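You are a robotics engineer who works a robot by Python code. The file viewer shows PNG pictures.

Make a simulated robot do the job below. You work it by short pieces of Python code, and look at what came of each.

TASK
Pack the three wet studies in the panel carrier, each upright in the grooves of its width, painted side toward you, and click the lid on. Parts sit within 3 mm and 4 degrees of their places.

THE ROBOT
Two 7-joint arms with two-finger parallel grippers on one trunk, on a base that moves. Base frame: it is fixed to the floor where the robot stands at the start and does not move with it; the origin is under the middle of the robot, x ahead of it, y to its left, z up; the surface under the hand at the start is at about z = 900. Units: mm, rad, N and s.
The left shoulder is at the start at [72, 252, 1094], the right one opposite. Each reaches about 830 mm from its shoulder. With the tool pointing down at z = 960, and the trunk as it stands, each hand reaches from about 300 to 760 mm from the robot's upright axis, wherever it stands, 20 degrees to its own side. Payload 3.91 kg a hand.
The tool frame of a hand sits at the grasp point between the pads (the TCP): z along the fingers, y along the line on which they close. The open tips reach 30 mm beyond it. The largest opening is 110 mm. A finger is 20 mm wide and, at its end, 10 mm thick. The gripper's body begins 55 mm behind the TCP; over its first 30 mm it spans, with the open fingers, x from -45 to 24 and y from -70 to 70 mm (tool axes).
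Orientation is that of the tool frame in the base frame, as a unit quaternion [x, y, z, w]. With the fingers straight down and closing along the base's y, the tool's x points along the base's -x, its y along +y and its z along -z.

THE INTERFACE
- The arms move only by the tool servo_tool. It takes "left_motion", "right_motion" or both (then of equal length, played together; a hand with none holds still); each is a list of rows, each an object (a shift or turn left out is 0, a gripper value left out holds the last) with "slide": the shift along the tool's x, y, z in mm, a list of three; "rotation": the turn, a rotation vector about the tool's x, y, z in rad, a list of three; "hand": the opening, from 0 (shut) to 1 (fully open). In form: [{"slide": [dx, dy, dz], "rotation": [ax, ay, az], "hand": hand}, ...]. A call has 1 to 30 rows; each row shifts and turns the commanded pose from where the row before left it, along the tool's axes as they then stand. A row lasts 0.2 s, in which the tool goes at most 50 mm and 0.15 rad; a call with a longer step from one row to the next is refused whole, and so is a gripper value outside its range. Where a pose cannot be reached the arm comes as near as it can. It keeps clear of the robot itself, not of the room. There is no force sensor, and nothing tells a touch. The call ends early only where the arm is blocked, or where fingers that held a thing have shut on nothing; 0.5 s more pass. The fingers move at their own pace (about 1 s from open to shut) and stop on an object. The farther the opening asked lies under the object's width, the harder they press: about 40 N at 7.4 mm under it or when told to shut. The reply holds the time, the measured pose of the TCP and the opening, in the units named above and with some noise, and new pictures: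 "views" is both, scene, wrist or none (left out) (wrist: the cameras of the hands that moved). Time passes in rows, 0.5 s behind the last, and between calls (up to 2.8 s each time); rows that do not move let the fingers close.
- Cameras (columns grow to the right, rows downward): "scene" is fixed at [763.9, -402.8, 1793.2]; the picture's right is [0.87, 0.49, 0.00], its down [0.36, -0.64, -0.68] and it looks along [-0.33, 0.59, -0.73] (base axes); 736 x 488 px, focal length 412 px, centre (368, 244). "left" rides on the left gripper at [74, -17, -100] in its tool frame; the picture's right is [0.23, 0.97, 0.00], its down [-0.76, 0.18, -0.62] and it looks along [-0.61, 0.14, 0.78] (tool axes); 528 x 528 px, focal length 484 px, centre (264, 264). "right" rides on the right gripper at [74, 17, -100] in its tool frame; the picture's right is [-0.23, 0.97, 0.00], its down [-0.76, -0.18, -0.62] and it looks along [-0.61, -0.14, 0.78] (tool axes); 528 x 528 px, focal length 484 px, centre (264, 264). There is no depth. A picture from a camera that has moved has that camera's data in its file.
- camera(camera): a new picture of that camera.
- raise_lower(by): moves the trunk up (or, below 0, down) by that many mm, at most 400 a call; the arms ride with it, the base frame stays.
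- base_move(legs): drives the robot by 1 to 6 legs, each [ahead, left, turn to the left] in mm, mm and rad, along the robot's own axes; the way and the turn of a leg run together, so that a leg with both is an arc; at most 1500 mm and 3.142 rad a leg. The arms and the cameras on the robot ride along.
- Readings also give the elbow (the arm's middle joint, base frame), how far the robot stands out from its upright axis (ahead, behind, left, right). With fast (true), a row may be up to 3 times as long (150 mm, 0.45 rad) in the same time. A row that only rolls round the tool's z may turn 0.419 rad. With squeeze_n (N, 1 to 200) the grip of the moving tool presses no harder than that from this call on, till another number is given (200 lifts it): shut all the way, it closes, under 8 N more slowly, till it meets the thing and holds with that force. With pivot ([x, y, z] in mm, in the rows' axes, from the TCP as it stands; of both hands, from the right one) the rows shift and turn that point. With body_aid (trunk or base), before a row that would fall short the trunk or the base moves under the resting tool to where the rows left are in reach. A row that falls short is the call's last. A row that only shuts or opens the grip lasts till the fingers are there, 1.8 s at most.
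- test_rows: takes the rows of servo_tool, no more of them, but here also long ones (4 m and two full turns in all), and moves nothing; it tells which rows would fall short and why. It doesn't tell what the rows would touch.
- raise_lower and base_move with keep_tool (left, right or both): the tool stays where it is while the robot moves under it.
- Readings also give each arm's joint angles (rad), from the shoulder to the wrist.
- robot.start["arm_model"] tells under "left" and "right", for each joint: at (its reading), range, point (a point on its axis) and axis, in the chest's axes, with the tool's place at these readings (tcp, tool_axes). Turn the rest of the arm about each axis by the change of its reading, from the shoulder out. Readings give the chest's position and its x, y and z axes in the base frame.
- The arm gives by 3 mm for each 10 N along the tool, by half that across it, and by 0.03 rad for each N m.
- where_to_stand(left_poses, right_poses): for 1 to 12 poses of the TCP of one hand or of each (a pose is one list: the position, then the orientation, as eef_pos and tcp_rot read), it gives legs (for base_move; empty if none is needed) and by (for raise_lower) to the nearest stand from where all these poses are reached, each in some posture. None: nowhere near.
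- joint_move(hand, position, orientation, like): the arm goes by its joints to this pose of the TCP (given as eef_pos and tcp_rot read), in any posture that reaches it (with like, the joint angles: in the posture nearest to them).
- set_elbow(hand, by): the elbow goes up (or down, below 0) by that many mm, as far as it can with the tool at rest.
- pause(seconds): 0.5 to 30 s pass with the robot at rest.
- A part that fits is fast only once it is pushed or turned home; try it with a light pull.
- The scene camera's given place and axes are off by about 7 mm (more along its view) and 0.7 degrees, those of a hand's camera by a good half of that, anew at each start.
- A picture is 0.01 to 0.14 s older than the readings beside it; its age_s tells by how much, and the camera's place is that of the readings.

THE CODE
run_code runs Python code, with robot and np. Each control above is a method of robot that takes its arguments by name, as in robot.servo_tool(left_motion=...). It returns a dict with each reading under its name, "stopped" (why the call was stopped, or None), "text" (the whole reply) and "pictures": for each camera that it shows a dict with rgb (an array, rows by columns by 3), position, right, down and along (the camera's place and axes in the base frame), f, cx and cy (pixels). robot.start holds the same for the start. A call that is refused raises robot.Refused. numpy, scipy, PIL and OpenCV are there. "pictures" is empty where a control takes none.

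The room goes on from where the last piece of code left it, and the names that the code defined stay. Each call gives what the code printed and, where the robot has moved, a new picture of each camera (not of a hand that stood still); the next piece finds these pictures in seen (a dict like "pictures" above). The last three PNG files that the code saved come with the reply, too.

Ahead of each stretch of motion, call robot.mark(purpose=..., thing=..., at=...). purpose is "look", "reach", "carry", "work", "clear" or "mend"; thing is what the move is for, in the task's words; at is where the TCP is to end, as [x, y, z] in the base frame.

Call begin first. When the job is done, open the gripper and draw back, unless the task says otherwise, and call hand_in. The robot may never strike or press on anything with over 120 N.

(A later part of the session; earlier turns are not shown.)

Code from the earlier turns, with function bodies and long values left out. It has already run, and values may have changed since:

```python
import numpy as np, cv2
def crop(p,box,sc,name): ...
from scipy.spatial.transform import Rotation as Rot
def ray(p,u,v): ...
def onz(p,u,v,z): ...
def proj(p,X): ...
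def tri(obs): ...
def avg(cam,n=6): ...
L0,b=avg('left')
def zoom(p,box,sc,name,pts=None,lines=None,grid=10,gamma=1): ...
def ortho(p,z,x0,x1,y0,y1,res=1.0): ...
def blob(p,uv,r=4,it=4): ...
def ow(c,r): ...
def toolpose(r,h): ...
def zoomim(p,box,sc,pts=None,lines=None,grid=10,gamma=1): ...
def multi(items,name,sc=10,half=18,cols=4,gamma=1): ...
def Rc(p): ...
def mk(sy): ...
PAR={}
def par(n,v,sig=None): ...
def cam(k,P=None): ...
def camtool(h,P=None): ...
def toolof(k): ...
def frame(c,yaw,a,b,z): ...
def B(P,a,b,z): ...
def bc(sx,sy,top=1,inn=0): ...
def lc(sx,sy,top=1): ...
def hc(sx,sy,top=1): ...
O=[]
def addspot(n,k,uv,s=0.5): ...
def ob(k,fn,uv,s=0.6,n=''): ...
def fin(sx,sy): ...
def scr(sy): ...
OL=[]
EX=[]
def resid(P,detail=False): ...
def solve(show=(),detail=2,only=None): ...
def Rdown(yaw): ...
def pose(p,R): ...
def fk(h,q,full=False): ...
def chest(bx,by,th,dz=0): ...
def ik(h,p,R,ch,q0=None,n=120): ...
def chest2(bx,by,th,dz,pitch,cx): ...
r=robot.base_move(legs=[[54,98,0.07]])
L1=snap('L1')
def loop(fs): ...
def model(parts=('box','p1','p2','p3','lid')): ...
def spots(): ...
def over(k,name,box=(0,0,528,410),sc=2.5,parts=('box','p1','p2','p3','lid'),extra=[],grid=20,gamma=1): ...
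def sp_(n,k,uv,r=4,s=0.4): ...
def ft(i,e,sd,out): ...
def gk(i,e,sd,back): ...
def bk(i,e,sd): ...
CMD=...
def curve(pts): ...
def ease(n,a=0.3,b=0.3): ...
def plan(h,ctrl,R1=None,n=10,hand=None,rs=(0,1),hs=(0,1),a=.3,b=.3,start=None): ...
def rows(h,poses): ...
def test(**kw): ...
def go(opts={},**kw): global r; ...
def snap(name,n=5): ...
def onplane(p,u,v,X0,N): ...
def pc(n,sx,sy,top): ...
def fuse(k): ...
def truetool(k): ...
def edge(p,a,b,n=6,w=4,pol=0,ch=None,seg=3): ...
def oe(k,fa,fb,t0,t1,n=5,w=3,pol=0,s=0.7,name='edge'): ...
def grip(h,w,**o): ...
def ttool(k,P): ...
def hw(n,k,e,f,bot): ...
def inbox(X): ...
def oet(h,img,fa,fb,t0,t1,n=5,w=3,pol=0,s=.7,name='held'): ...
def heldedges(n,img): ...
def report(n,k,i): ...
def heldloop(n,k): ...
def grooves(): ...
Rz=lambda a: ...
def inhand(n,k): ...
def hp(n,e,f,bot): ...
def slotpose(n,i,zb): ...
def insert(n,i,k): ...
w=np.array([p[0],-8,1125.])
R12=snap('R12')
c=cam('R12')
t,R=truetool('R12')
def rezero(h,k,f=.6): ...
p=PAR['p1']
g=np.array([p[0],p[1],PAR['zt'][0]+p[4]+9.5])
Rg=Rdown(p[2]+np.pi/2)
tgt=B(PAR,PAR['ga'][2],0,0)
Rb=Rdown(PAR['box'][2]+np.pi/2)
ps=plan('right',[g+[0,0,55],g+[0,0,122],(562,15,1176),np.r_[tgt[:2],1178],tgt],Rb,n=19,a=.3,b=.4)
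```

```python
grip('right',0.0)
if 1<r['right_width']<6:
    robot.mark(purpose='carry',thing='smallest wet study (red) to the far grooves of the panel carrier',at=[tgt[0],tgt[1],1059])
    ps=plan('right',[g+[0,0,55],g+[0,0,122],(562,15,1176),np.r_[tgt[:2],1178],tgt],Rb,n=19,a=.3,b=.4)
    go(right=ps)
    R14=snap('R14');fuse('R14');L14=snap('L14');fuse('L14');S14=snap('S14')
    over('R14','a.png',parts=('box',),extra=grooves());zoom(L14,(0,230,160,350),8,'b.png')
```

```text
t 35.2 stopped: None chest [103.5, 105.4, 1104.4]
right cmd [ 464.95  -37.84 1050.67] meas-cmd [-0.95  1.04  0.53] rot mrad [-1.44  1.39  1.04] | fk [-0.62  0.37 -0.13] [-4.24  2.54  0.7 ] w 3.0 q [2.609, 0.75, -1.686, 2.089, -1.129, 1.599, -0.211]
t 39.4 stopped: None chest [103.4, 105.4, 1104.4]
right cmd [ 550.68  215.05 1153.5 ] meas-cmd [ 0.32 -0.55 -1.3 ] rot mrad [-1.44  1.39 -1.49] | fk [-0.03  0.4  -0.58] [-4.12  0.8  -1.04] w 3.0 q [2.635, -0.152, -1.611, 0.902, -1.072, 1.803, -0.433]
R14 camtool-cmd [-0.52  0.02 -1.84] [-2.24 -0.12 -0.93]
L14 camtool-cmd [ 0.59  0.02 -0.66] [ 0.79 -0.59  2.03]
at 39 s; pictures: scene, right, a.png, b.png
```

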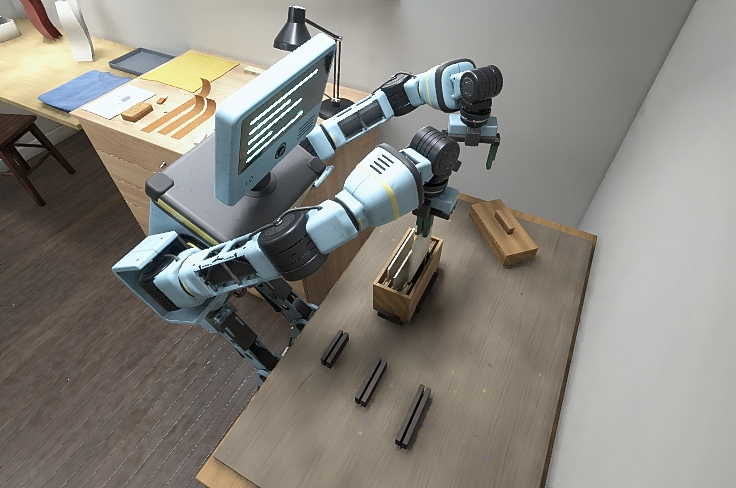

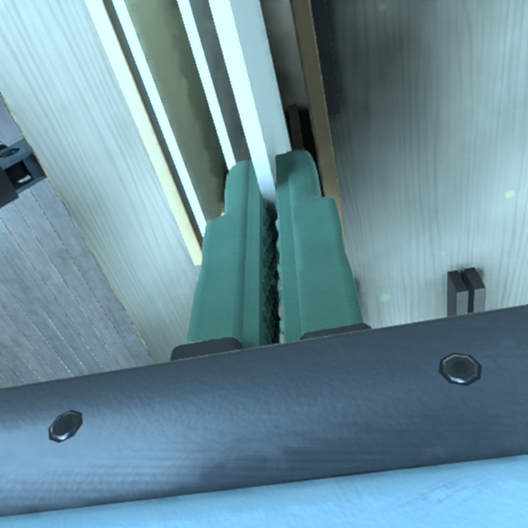

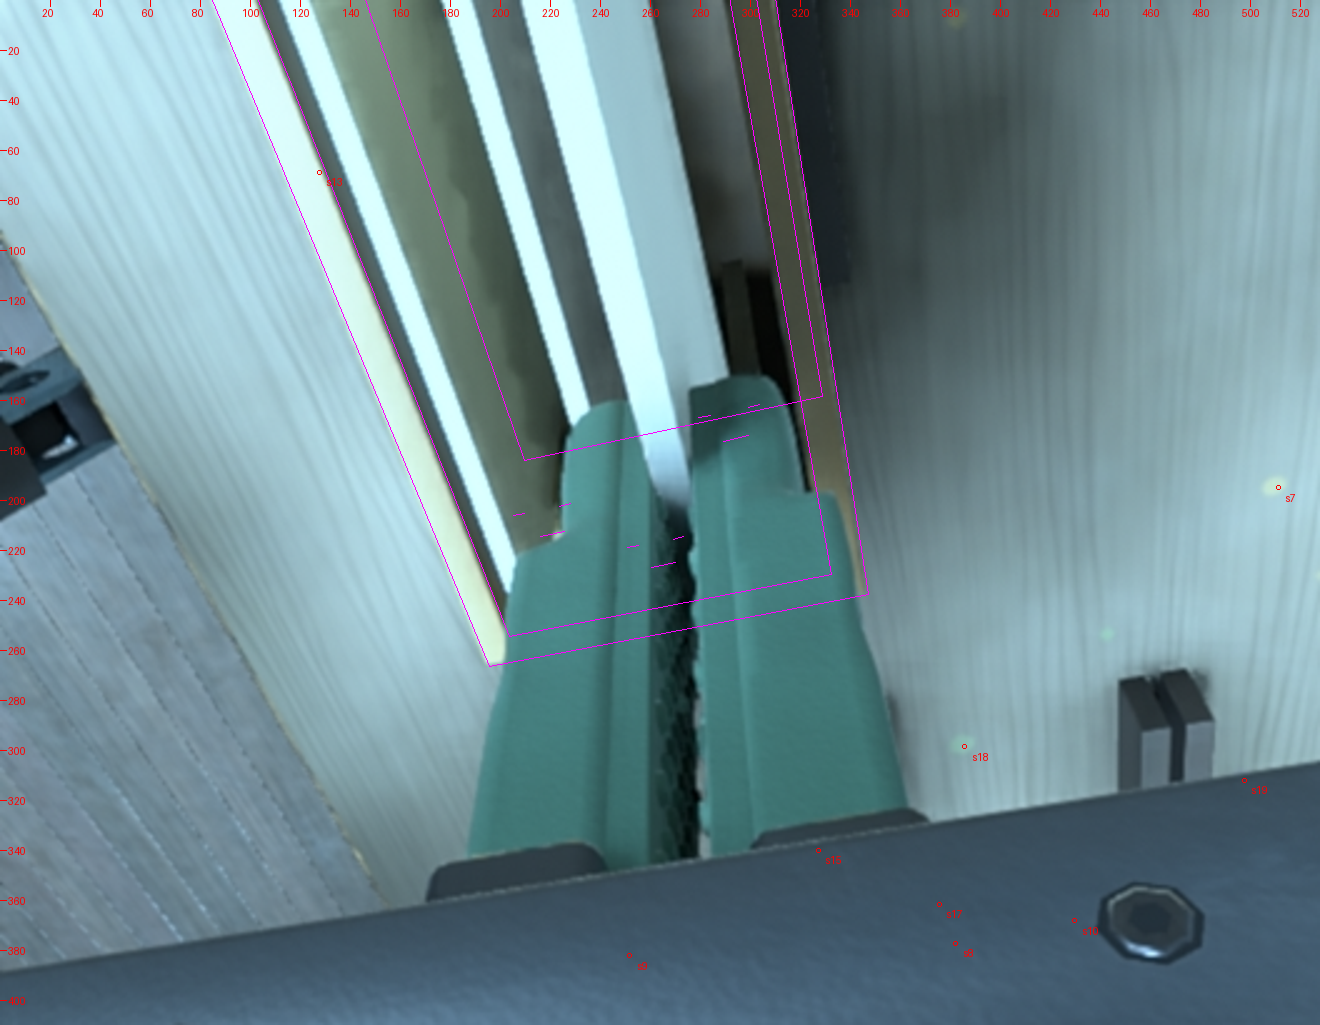

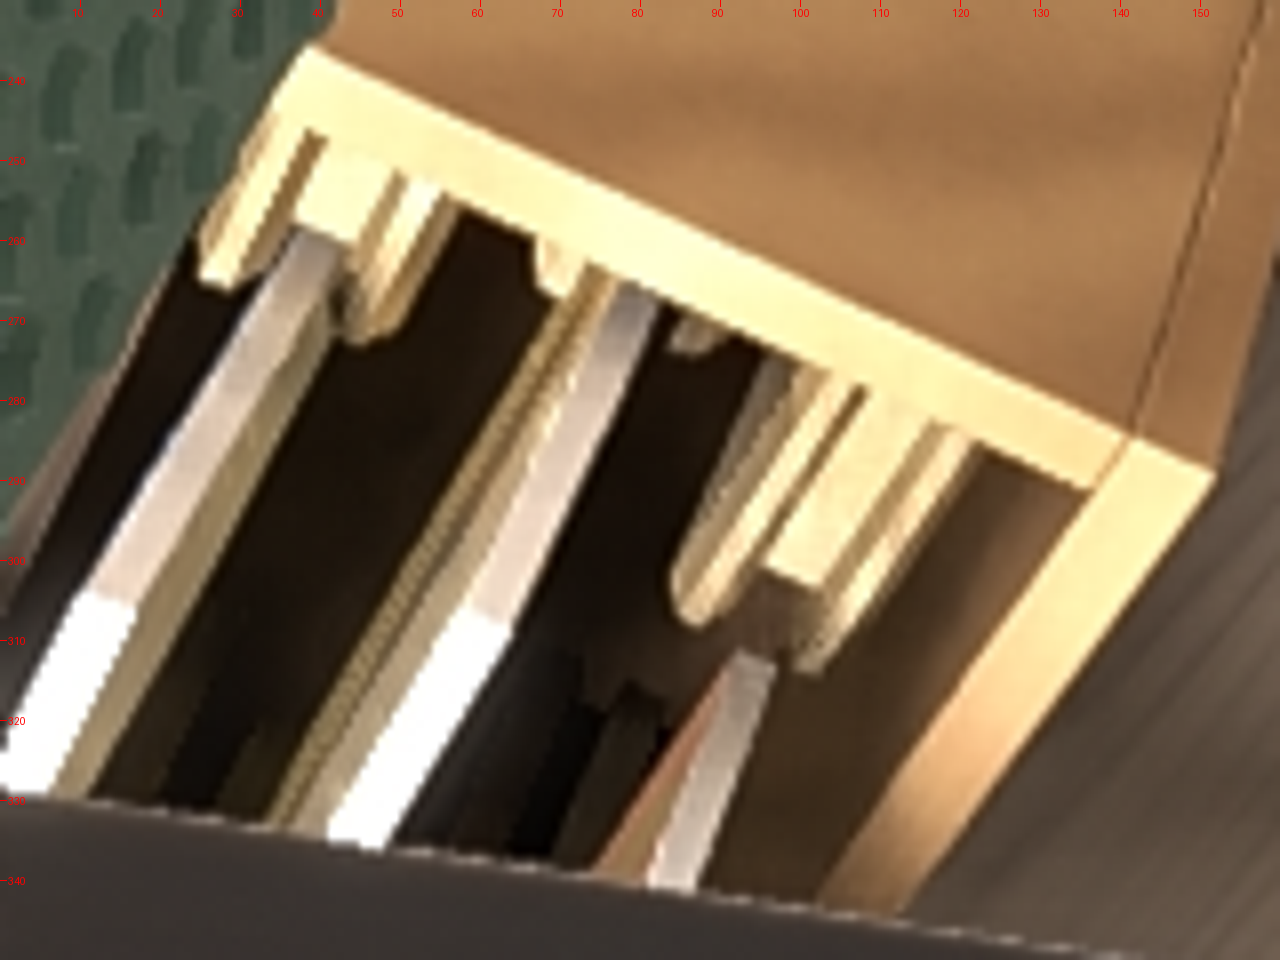

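```python
heldedges('p1',R14)
sp_('s18','R14',(384.5,298),7);sp_('s7','R14',(509.5,194.5),7)
oe('R14',bc(1,1),bc(1,-1),.42,.6,pol=-1,n=3);oe('R14',bc(1,1,1,1),bc(1,-1,1,1),.7,.82,pol=1,n=3);oe('R14',bc(-1,1,1,1),bc(-1,-1,1,1),.38,.9,pol=-1);oe('R14',bc(-1,1),bc(-1,-1),.4,.95,pol=1)
ob('R14',bc(-1,-1),(195,266.3),.7,'box')
for k,f,uv in [('L14',bc(1,1),(152,289.2)),('L14',bc(1,1,1,1),(136.3,291.2)),('L14',ft(0,1,-1,1),(24.8,264.7)),('L14',ft(0,1,-1,0),(28.8,266.4)),('L14',ft(2,1,-1,1),(84.5,307)),('L14',ft(2,1,-1,0),(88,308.7)),('L14',ft(2,1,1,0),(98.6,313.2)),('L14',ft(2,1,1,1),(102.2,314.7))]: ob(k,f,uv,0.5,'box')
oe('L14',bc(-1,1),bc(1,1),.28,.9);OL.append(('L14',bk(2,1,-1),bk(2,1,1),np.array([(98.5,302)]),0.4,'block'))
sp_('s11','L14',(256,231),5);sp_('s1','L14',(378,309.5),5)
solve(['hp1'],only=['vR14','vL14','hp1']);report('p1','R14',2)
print('pred',proj(cam('L14'),hw('p1','R14',1,-1,1)(PAR)),proj(cam('L14'),hw('p1','R14',1,1,1)(PAR)))
ob('L14',hw('p1','R14',1,-1,1),(91.7,310.5),.5,'heldc');ob('L14',hw('p1','R14',1,1,1),(97.2,312.8),.5,'heldc')
solve(['hp1'],only=['vR14','vL14','hp1']);report('p1','R14',2)
over('L14','a.png',(30,250,150,350),9,parts=(),extra=heldloop('p1','R14')+grooves(),grid=10)
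over('S14','c.png',(370,200,450,300),10,parts=(),extra=heldloop('p1','R14')[:1],grid=10)
```

```text
tR held [233.1   14.16] [267.75 153.81] [-0.22 -0.19 -0.28 -0.48 -0.8 ]
tR held [213.99  19.14] [256.39 174.93] [-0.63 -0.65 -0.6  -0.65 -0.42]
tR held [261.04   7.21] [287.71 132.07] [-0.11 -0.   -0.01 -0.01  0.24]
R14 edge [-0.15 -0.2  -0.17]
R14 edge [-2.38 -2.66 -2.16]
R14 edge [-1.41 -1.39 -1.39 -1.24 -1.18]
R14 edge [-0.66 -0.8  -0.61 -0.71 -0.92]
L14 edge [0.51 0.59 0.57 0.45 0.28]
cost 91.6256194931733 896 18
R7 pan [ 23.  190.3] [ 0.88 -1.93]
R4 edge [-2.2   0.1   0.33  0.19]
R14 edge [1.2  1.5  1.02]
hp1 [-0.352 -0.12  10.295 -0.001  0.003  0.   ] +- [0.35  0.136 0.394 0.002 0.002 0.003]
end 1 bot 1 [  0.47  -0.76 100.96]
end 1 bot 0 [  0.32  -0.64 230.39]
end -1 bot 1 [  0.34  -0.76 101.08]
end -1 bot 0 [  0.18  -0.64 230.51]
tool-cmd [ 0.38 -0.23 -1.01] [-3.73 -0.34 -0.67]
pred [ 92.29 310.61] [ 97.72 312.96]
cost 92.0988781939931 900 18
R7 pan [ 23.  190.3] [ 0.88 -1.93]
R4 edge [-2.2   0.1   0.33  0.19]
R14 edge [1.27 1.57 1.08]
hp1 [-0.406 -0.067 10.297 -0.     0.003 -0.001] +- [0.311 0.125 0.329 0.001 0.002 0.003]
end 1 bot 1 [  0.28  -0.92 100.88]
end 1 bot 0 [  0.22  -0.76 230.31]
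end -1 bot 1 [  0.35  -0.92 101.03]
end -1 bot 0 [  0.29  -0.76 230.46]
tool-cmd [ 0.33 -0.3  -1.07] [-3.77 -0.36 -0.42]
at 39 s; pictures: a.png, c.png
```

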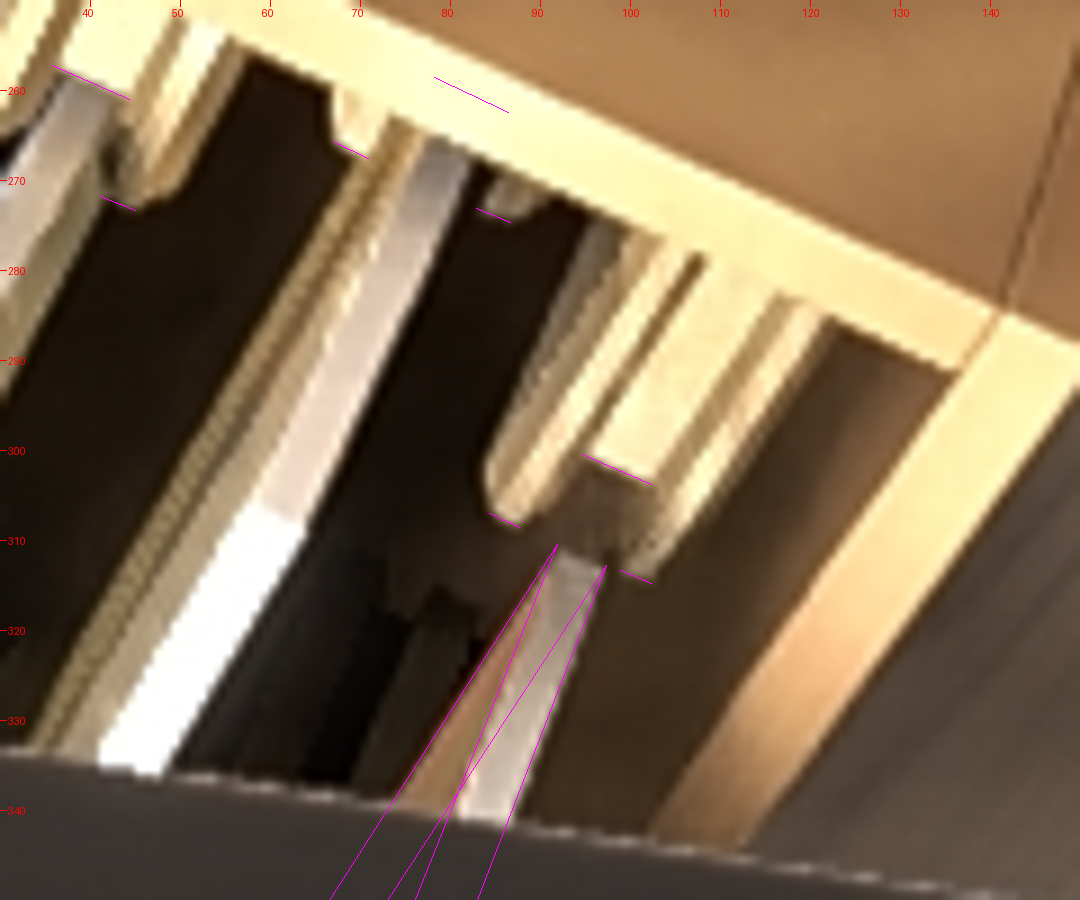

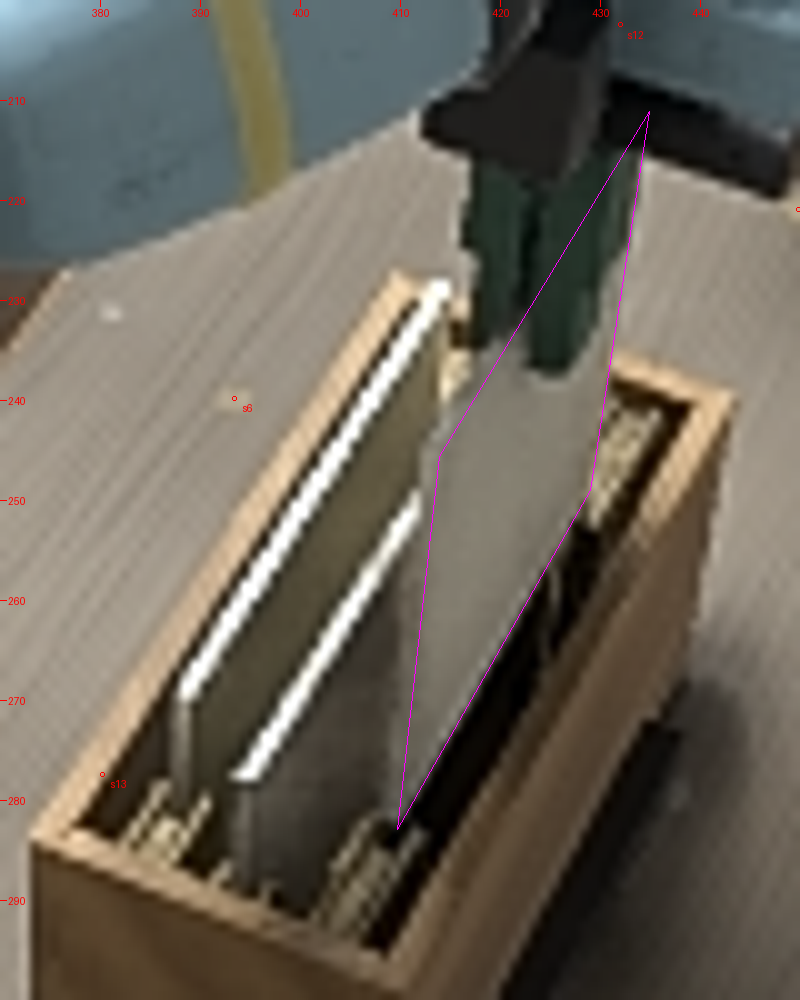

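```python
g,Rr=CMD['right'];d=np.array([-0.2,0.7,0])
go(right=[(g+d+[0,0,-z],Rr,0.0) for z in (1.5,4,8,14,21)])
R15=snap('R15');fuse('R15');L15=snap('L15');fuse('L15');PAR['vL15']=PAR['vL14'].copy()
over('L15','a.png',(30,250,150,350),7,parts=(),extra=heldloop('p1','R15')+grooves(),grid=10)
over('R15','b.png',parts=('box',),extra=heldloop('p1','R15')+grooves(),sc=2.5)
report('p1','R15',2)
```

```text
t 40.8 stopped: None chest [105.5, 103.5, 1103.7]
right cmd [ 550.48  215.75 1132.5 ] meas-cmd [ 0.22  0.65 -1.2 ] rot mrad [-1.44  1.39 -1.49] | fk [ 1.04 -0.45 -1.85] [-4.77  0.99  0.34] w 3.0 q [2.621, -0.133, -1.649, 0.972, -1.058, 1.745, -0.407]
R15 camtool-cmd [-0.51  0.2  -1.86] [-2.64  2.96 -2.04]
L15 camtool-cmd [ 0.6   0.11 -0.64] [ 0.6  -0.6   2.18]
end 1 bot 1 [-0.23  0.36 79.37]
end 1 bot 0 [ -0.01   0.4  208.8 ]
end -1 bot 1 [-0.23  0.36 79.41]
end -1 bot 0 [ -0.02   0.4  208.84]
tool-cmd [ 0.25  0.14 -1.63] [-2.95  1.78 -1.06]
at 41 s; pictures: scene, right, a.png, b.png
```

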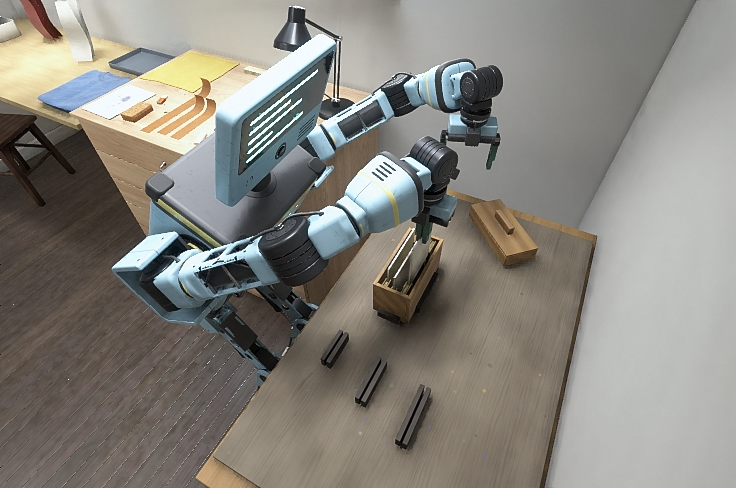

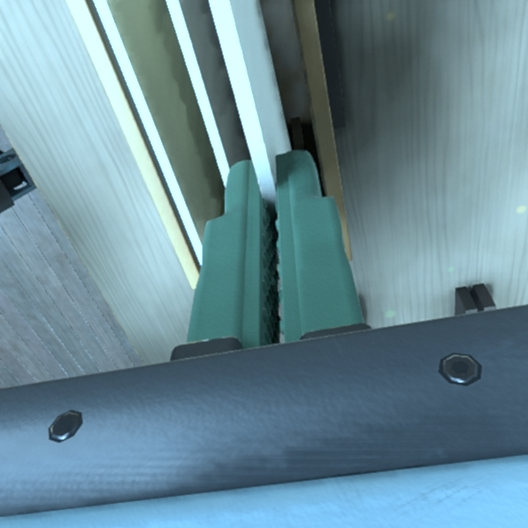

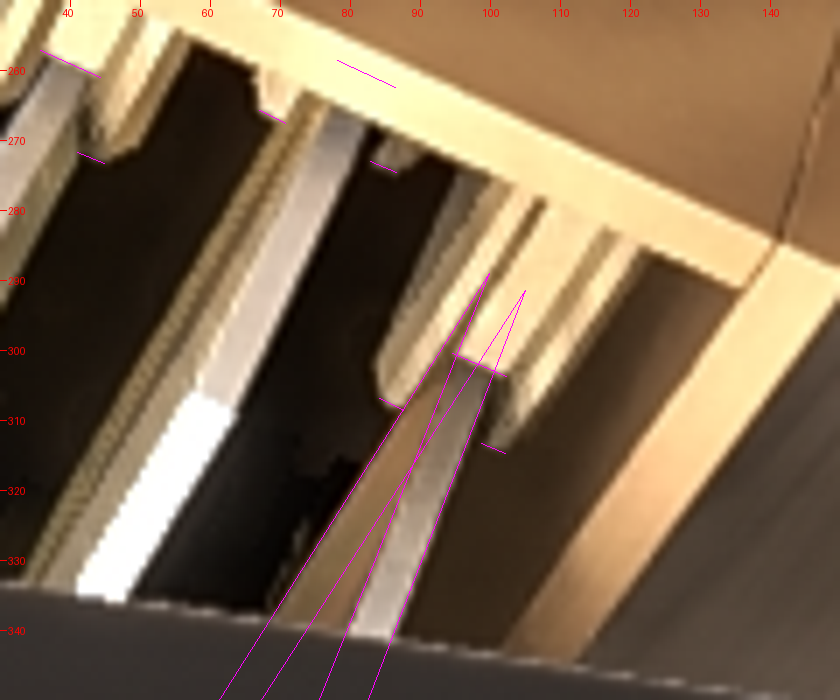

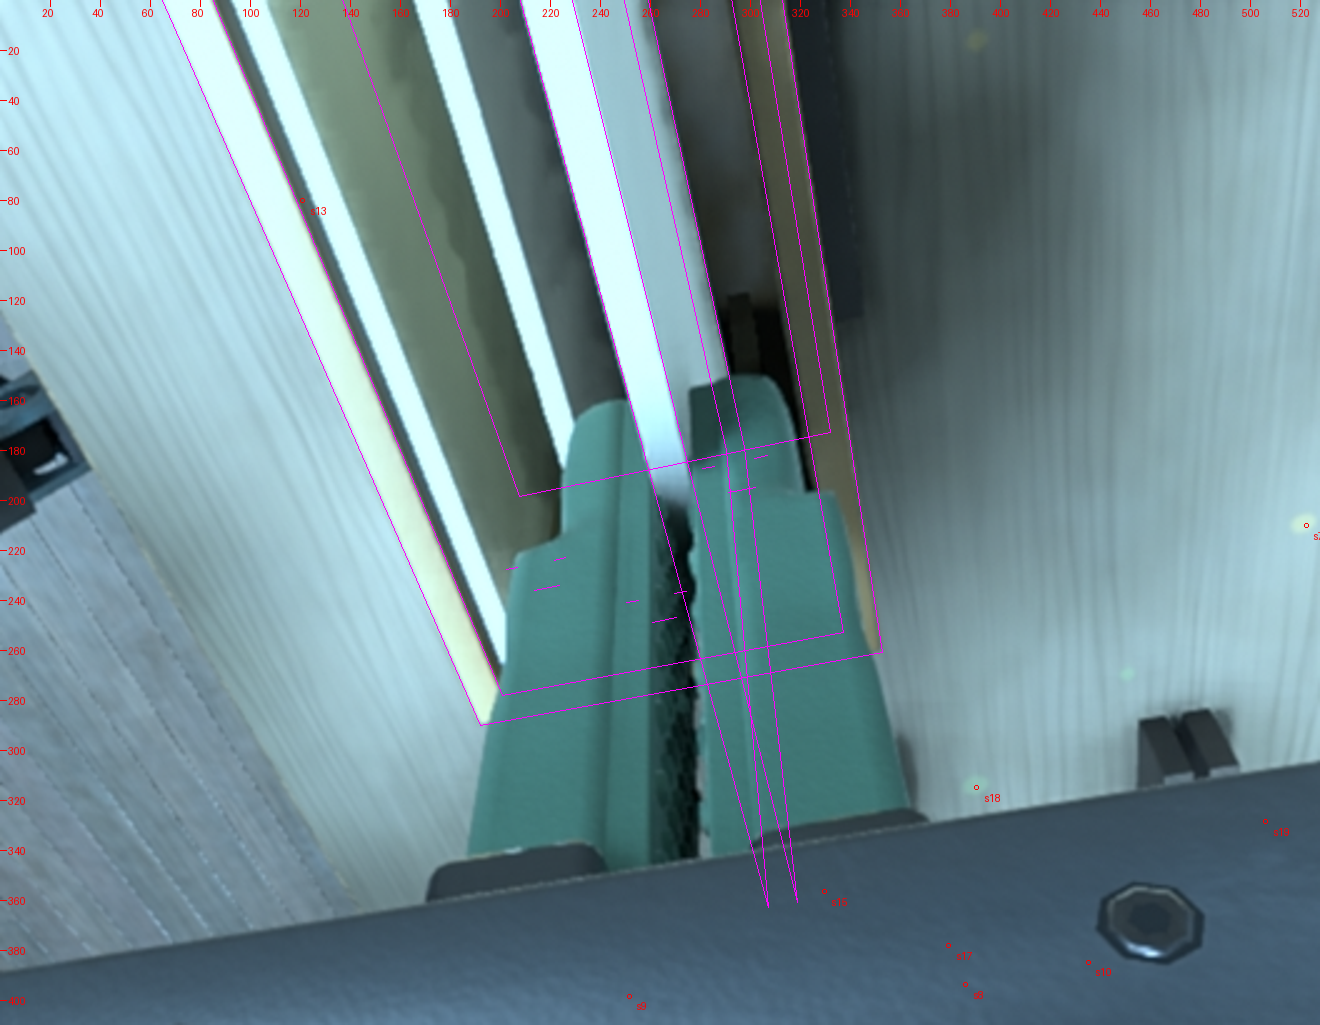

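```python
g,Rr=CMD['right']
go(right=plan('right',[g+[0,0,-71.8]],n=8,a=.2,b=.5))
R16=snap('R16');fuse('R16');L16=snap('L16');fuse('L16');PAR['vL16']=PAR['vL14'].copy()
over('L16','a.png',(0,250,150,350),7,parts=(),extra=heldloop('p1','R16')+grooves(),grid=10)
report('p1','R16',2)
zoom(L0,(295,225,528,400),5.5,'b.png');zoom(L1,(160,180,430,370),5,'c.png')
```

```text
t 42.7 stopped: None chest [105.4, 103.5, 1103.7]
right cmd [ 550.48  215.75 1060.7 ] meas-cmd [ 0.02 -0.25  0.8 ] rot mrad [-1.44  1.39 -1.49] | fk [ 1.64 -1.22 -1.01] [-2.57  0.31 -2.12] w 3.0 q [2.522, -0.079, -1.696, 1.147, -1.122, 1.609, -0.326]
R16 camtool-cmd [-0.95  0.36 -1.18] [-1.79 -0.6  -0.59]
L16 camtool-cmd [ 0.51  0.03 -0.66] [ 0.82 -0.67  2.16]
end 1 bot 1 [-0.03 -0.02  8.79]
end 1 bot 0 [  0.    -0.1  138.22]
end -1 bot 1 [-0.08 -0.02  8.72]
end -1 bot 0 [ -0.04  -0.1  138.15]
tool-cmd [ 0.24 -0.37 -0.47] [-1.93  0.37 -1.4 ]
at 43 s; pictures: scene, right, a.png, b.png, c.png
```

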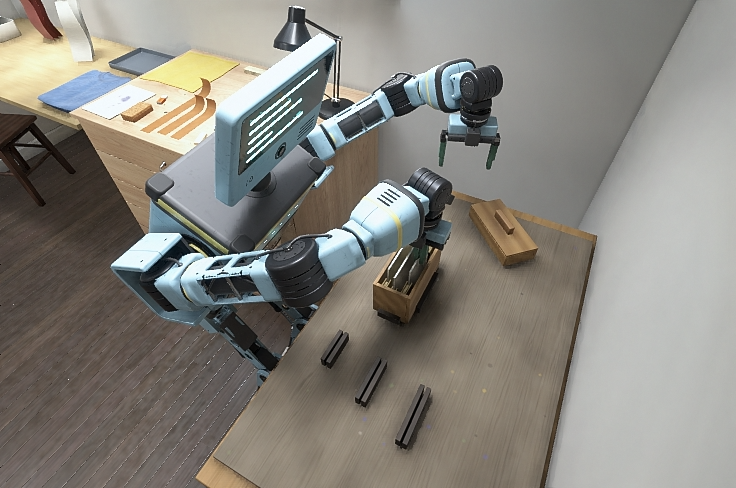

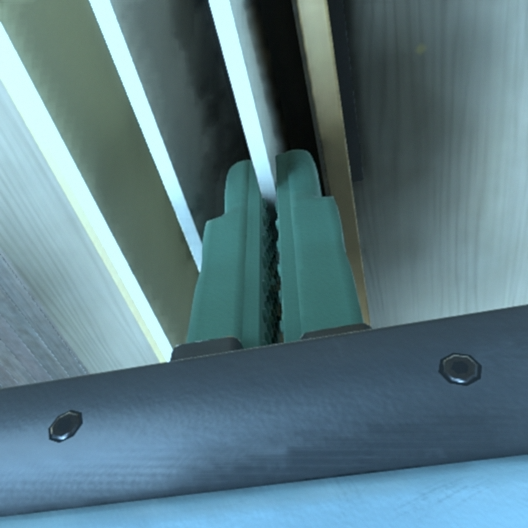

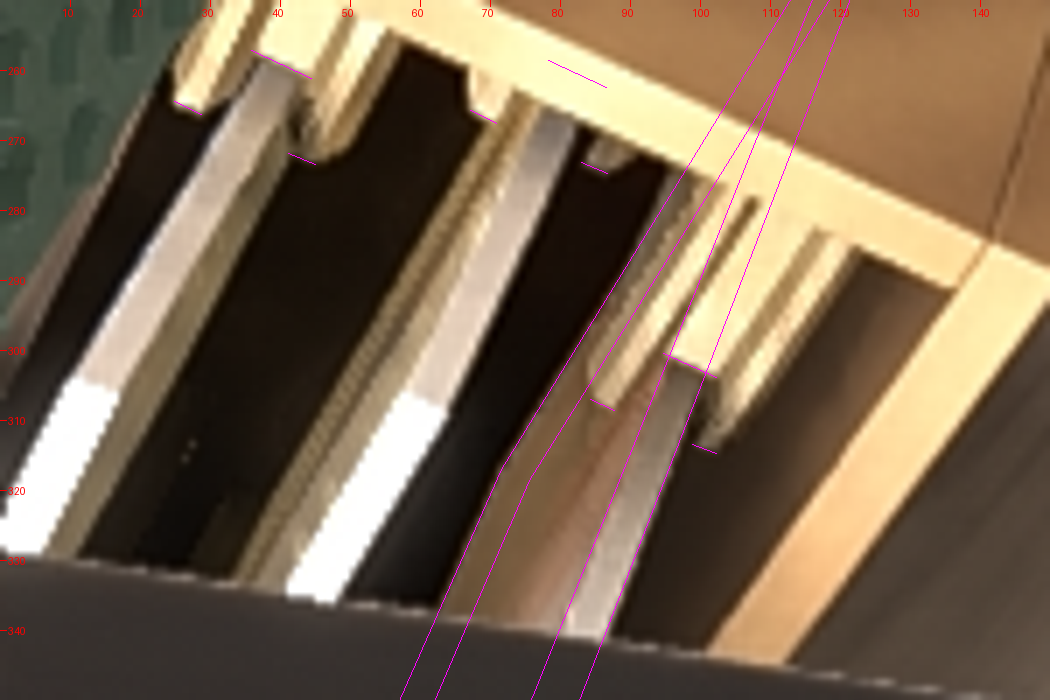

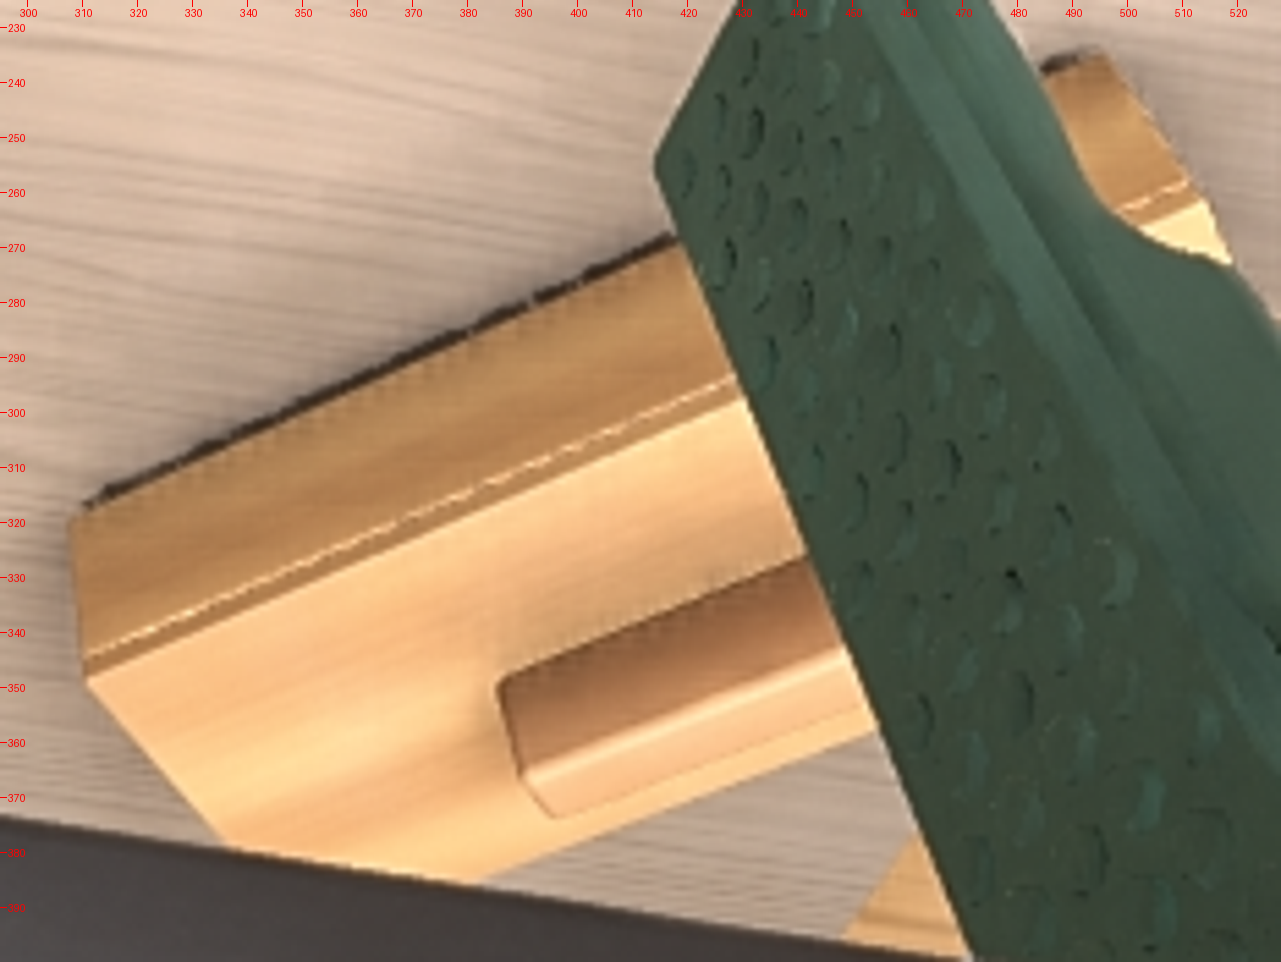

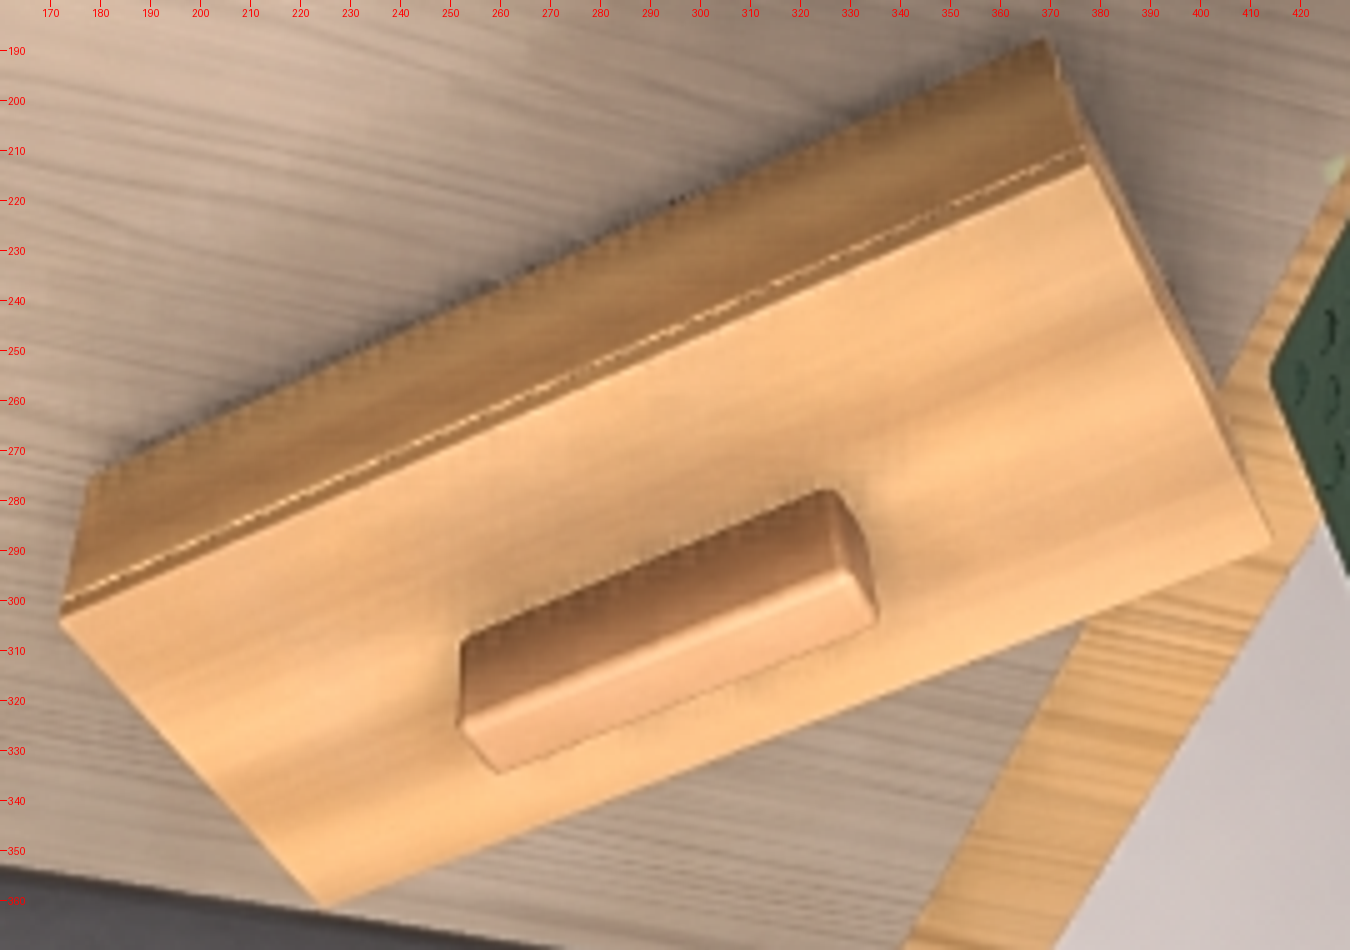

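```python
par('sk',[6])
def ls(sx,sy): return lambda P:frame(P['lid'],P['lid'][2],sx*P['lidd'][0],sy*P['lidd'][1],P['zt'][0]+P['sk'][0])
for k,f,uv in [('L0',ls(-1,-1),(307.3,319.3)),('L0',ls(-1,1),(495.5,234.5)),('L0',lc(-1,1),(513.7,261)),('L1',ls(-1,-1),(177.7,275.7)),('L1',ls(-1,1),(369,187.5))]: ob(k,f,uv,.6,'lid')
oe('L2',lc(-1,1),lc(-1,-1),.2,.95,n=6,w=2,pol=1);oe('L2',lc(1,1),lc(1,-1),.6,.95,n=4)
O[:]=[o for o in O if not (o[4]=='lid' and 'hd' in o[1].__code__.co_consts and o[0]=='L0')]
for k,f,uv in [('L1',hc(-1,-1,0),(252,308)),('L1',hc(-1,1,0),(326.5,277)),('L1',hc(1,1),(336.5,304)),('L1',hc(1,-1),(259.5,335.5)),('L1',hc(-1,-1),(250.8,324.5)),('L0',hc(-1,-1,0),(385,349.3)),('L0',hc(1,-1),(395.5,374.8))]: ob(k,f,uv,.8,'lid')
act=[n for n in PAR if not(n[0]=='v' and not any(o[0]==n[1:] for o in O+OL))]
solve(['cL','cR','zt','box','boxd','lid','lidd','sk','hd','flo'],only=act)
ct=camtool('R')
for t,yw in [((400,10,1130),185),((400,10,1130),200),((410,20,1120),210),((410,10,1130),215)]:
    R=Rdown(np.radians(yw));f=lambda X:proj(ct,R.T@(X-np.array(t))).round()
    print(t,yw,[f(bc(*a)(PAR)) for a in [(-1,-1),(1,-1),(-1,0),(-1,1)]],f(bc(-1,-1)(PAR)+[0,0,60]))
```

```text
L2 edge [ 0.01  0.49 -0.08  0.15  0.21  0.12]
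L2 edge [ 0.03  0.06 -0.07 -0.23]
cost 95.38012967560027 952 244
R1 pan [302.5 339.7] [0.06 1.22]
R7 pan [ 23.  190.3] [ 0.86 -1.88]
R4 edge [-2.1   0.11  0.29  0.11]
R14 edge [1.36 1.65 1.14]
cL [ 1.874 -0.976  2.394  0.005  0.001  0.002] +- [0.205 0.395 0.595 0.001 0.001 0.001]
cR [-3.667  2.026  2.31   0.001  0.002  0.002] +- [0.161 0.376 0.576 0.001 0.001 0.001]
zt [911.296] +- [0.72]
box [526.344 214.386   0.031] +- [0.232 0.296 0.001]
boxd [ 47.774 104.788 104.331   7.789] +- [0.083 0.153 0.302 0.078]
lid [682.477 502.809   0.807] +- [0.576 0.513 0.002]
lidd [ 47.684 104.356  50.365] +- [0.175 0.263 0.619]
sk [7.484] +- [0.744]
hd [ 6.944 39.371 75.373] +- [0.464 0.322 0.792]
flo [8.024] +- [0.626]
(400, 10, 1130) 185 [array([476., 218.]), array([462., 340.]), array([691., 187.]), array([926., 154.])] [525. 294.]
(400, 10, 1130) 200 [array([426., 257.]), array([385., 367.]), array([605., 269.]), array([777., 281.])] [461. 336.]
(410, 20, 1120) 210 [array([386., 270.]), array([327., 378.]), array([553., 306.]), array([701., 338.])] [413. 355.]
(410, 10, 1130) 215 [array([382., 271.]), array([314., 372.]), array([532., 315.]), array([661., 354.])] [406. 351.]
at 43 s; pictures: none, as the robot has not moved
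```

```python
g,Rr=CMD['right']
robot.mark(purpose='clear',thing='smallest wet study (red)',at=[410,10,1165])
grip('right',0.125)
CMD['left']=truetool('L14')
l=PAR['lid'];gl=np.array([l[0],l[1],PAR['zt'][0]+PAR['lidd'][2]+29.6+3]);Rl=Rdown(l[2]+np.pi/2)
pr=plan('right',[g+[0,0,45],g+[0,0,100],(410,10,1165)],Rdown(np.radians(205)),n=22,hand=1.0,hs=(.2,.8),rs=(.12,1),a=.2,b=.2)
pl=plan('left',[gl+[0,0,110],gl+[0,0,40],gl],Rl,n=22,hand=0.42,hs=(.1,.7),rs=(0,.75),a=.25,b=.35)
print(max(np.linalg.norm(x['rotation']) for x in rows('right',pr)))
tx=robot.test_rows(right_motion=rows('right',pr),left_motion=rows('left',pl))['text'];print(tx)
if tx.startswith('every'):
    robot.mark(purpose='reach',thing='lid (left hand), while the right hand draws back',at=gl.tolist())
    go(right=pr,left=pl)
    R17=snap('R17');fuse('R17');L17=snap('L17');fuse('L17');S17=snap('S17')
    over('R17','a.png',parts=('box',));over('L17','b.png',parts=('lid',));zoom(S17,(365,215,455,330),9,'c.png')
```

```text
t 43.3 stopped: None chest [105.5, 103.5, 1103.7]
right cmd [ 550.48  215.75 1060.7 ] meas-cmd [ 0.12 -0.25  0.7 ] rot mrad [-1.44  1.39 -1.49] | fk [ 1.63 -1.63 -1.01] [-4.51  0.89 -2.16] w 13.8 q [2.522, -0.079, -1.696, 1.147, -1.122, 1.611, -0.326]
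0.12722455207812666
every row is in reach
t 48.1 stopped: None chest [103.5, 105.6, 1105.0]
right cmd [ 410.   10. 1165.] meas-cmd [-0.1  1.   0.1] rot mrad [-2.39  1.52  3.17] | fk [-0.27  1.9  -0.19] [-1.46  1.88  4.51] w 110.2 q [2.566, 0.543, -1.246, 1.957, -0.949, 1.901, -1.925]
left cmd [682.48 502.81 994.26] meas-cmd [-1.48 -0.91 -0.36] rot mrad [ 1.86 -0.74 -5.47] | fk [-1.07  1.11 -0.13] [ 1.74 -0.6  -7.17] w 46.0 q [2.288, 0.607, -1.667, 0.901, 1.684, -1.679, -0.546]
R17 camtool-cmd [ 0.    0.94 -0.03] [-2.51  3.89  4.49]
L17 camtool-cmd [ 0.53  1.41 -0.89] [ 2.73  0.42 -5.12]
at 48 s; pictures: scene, right, left, a.png, b.png, c.png
```

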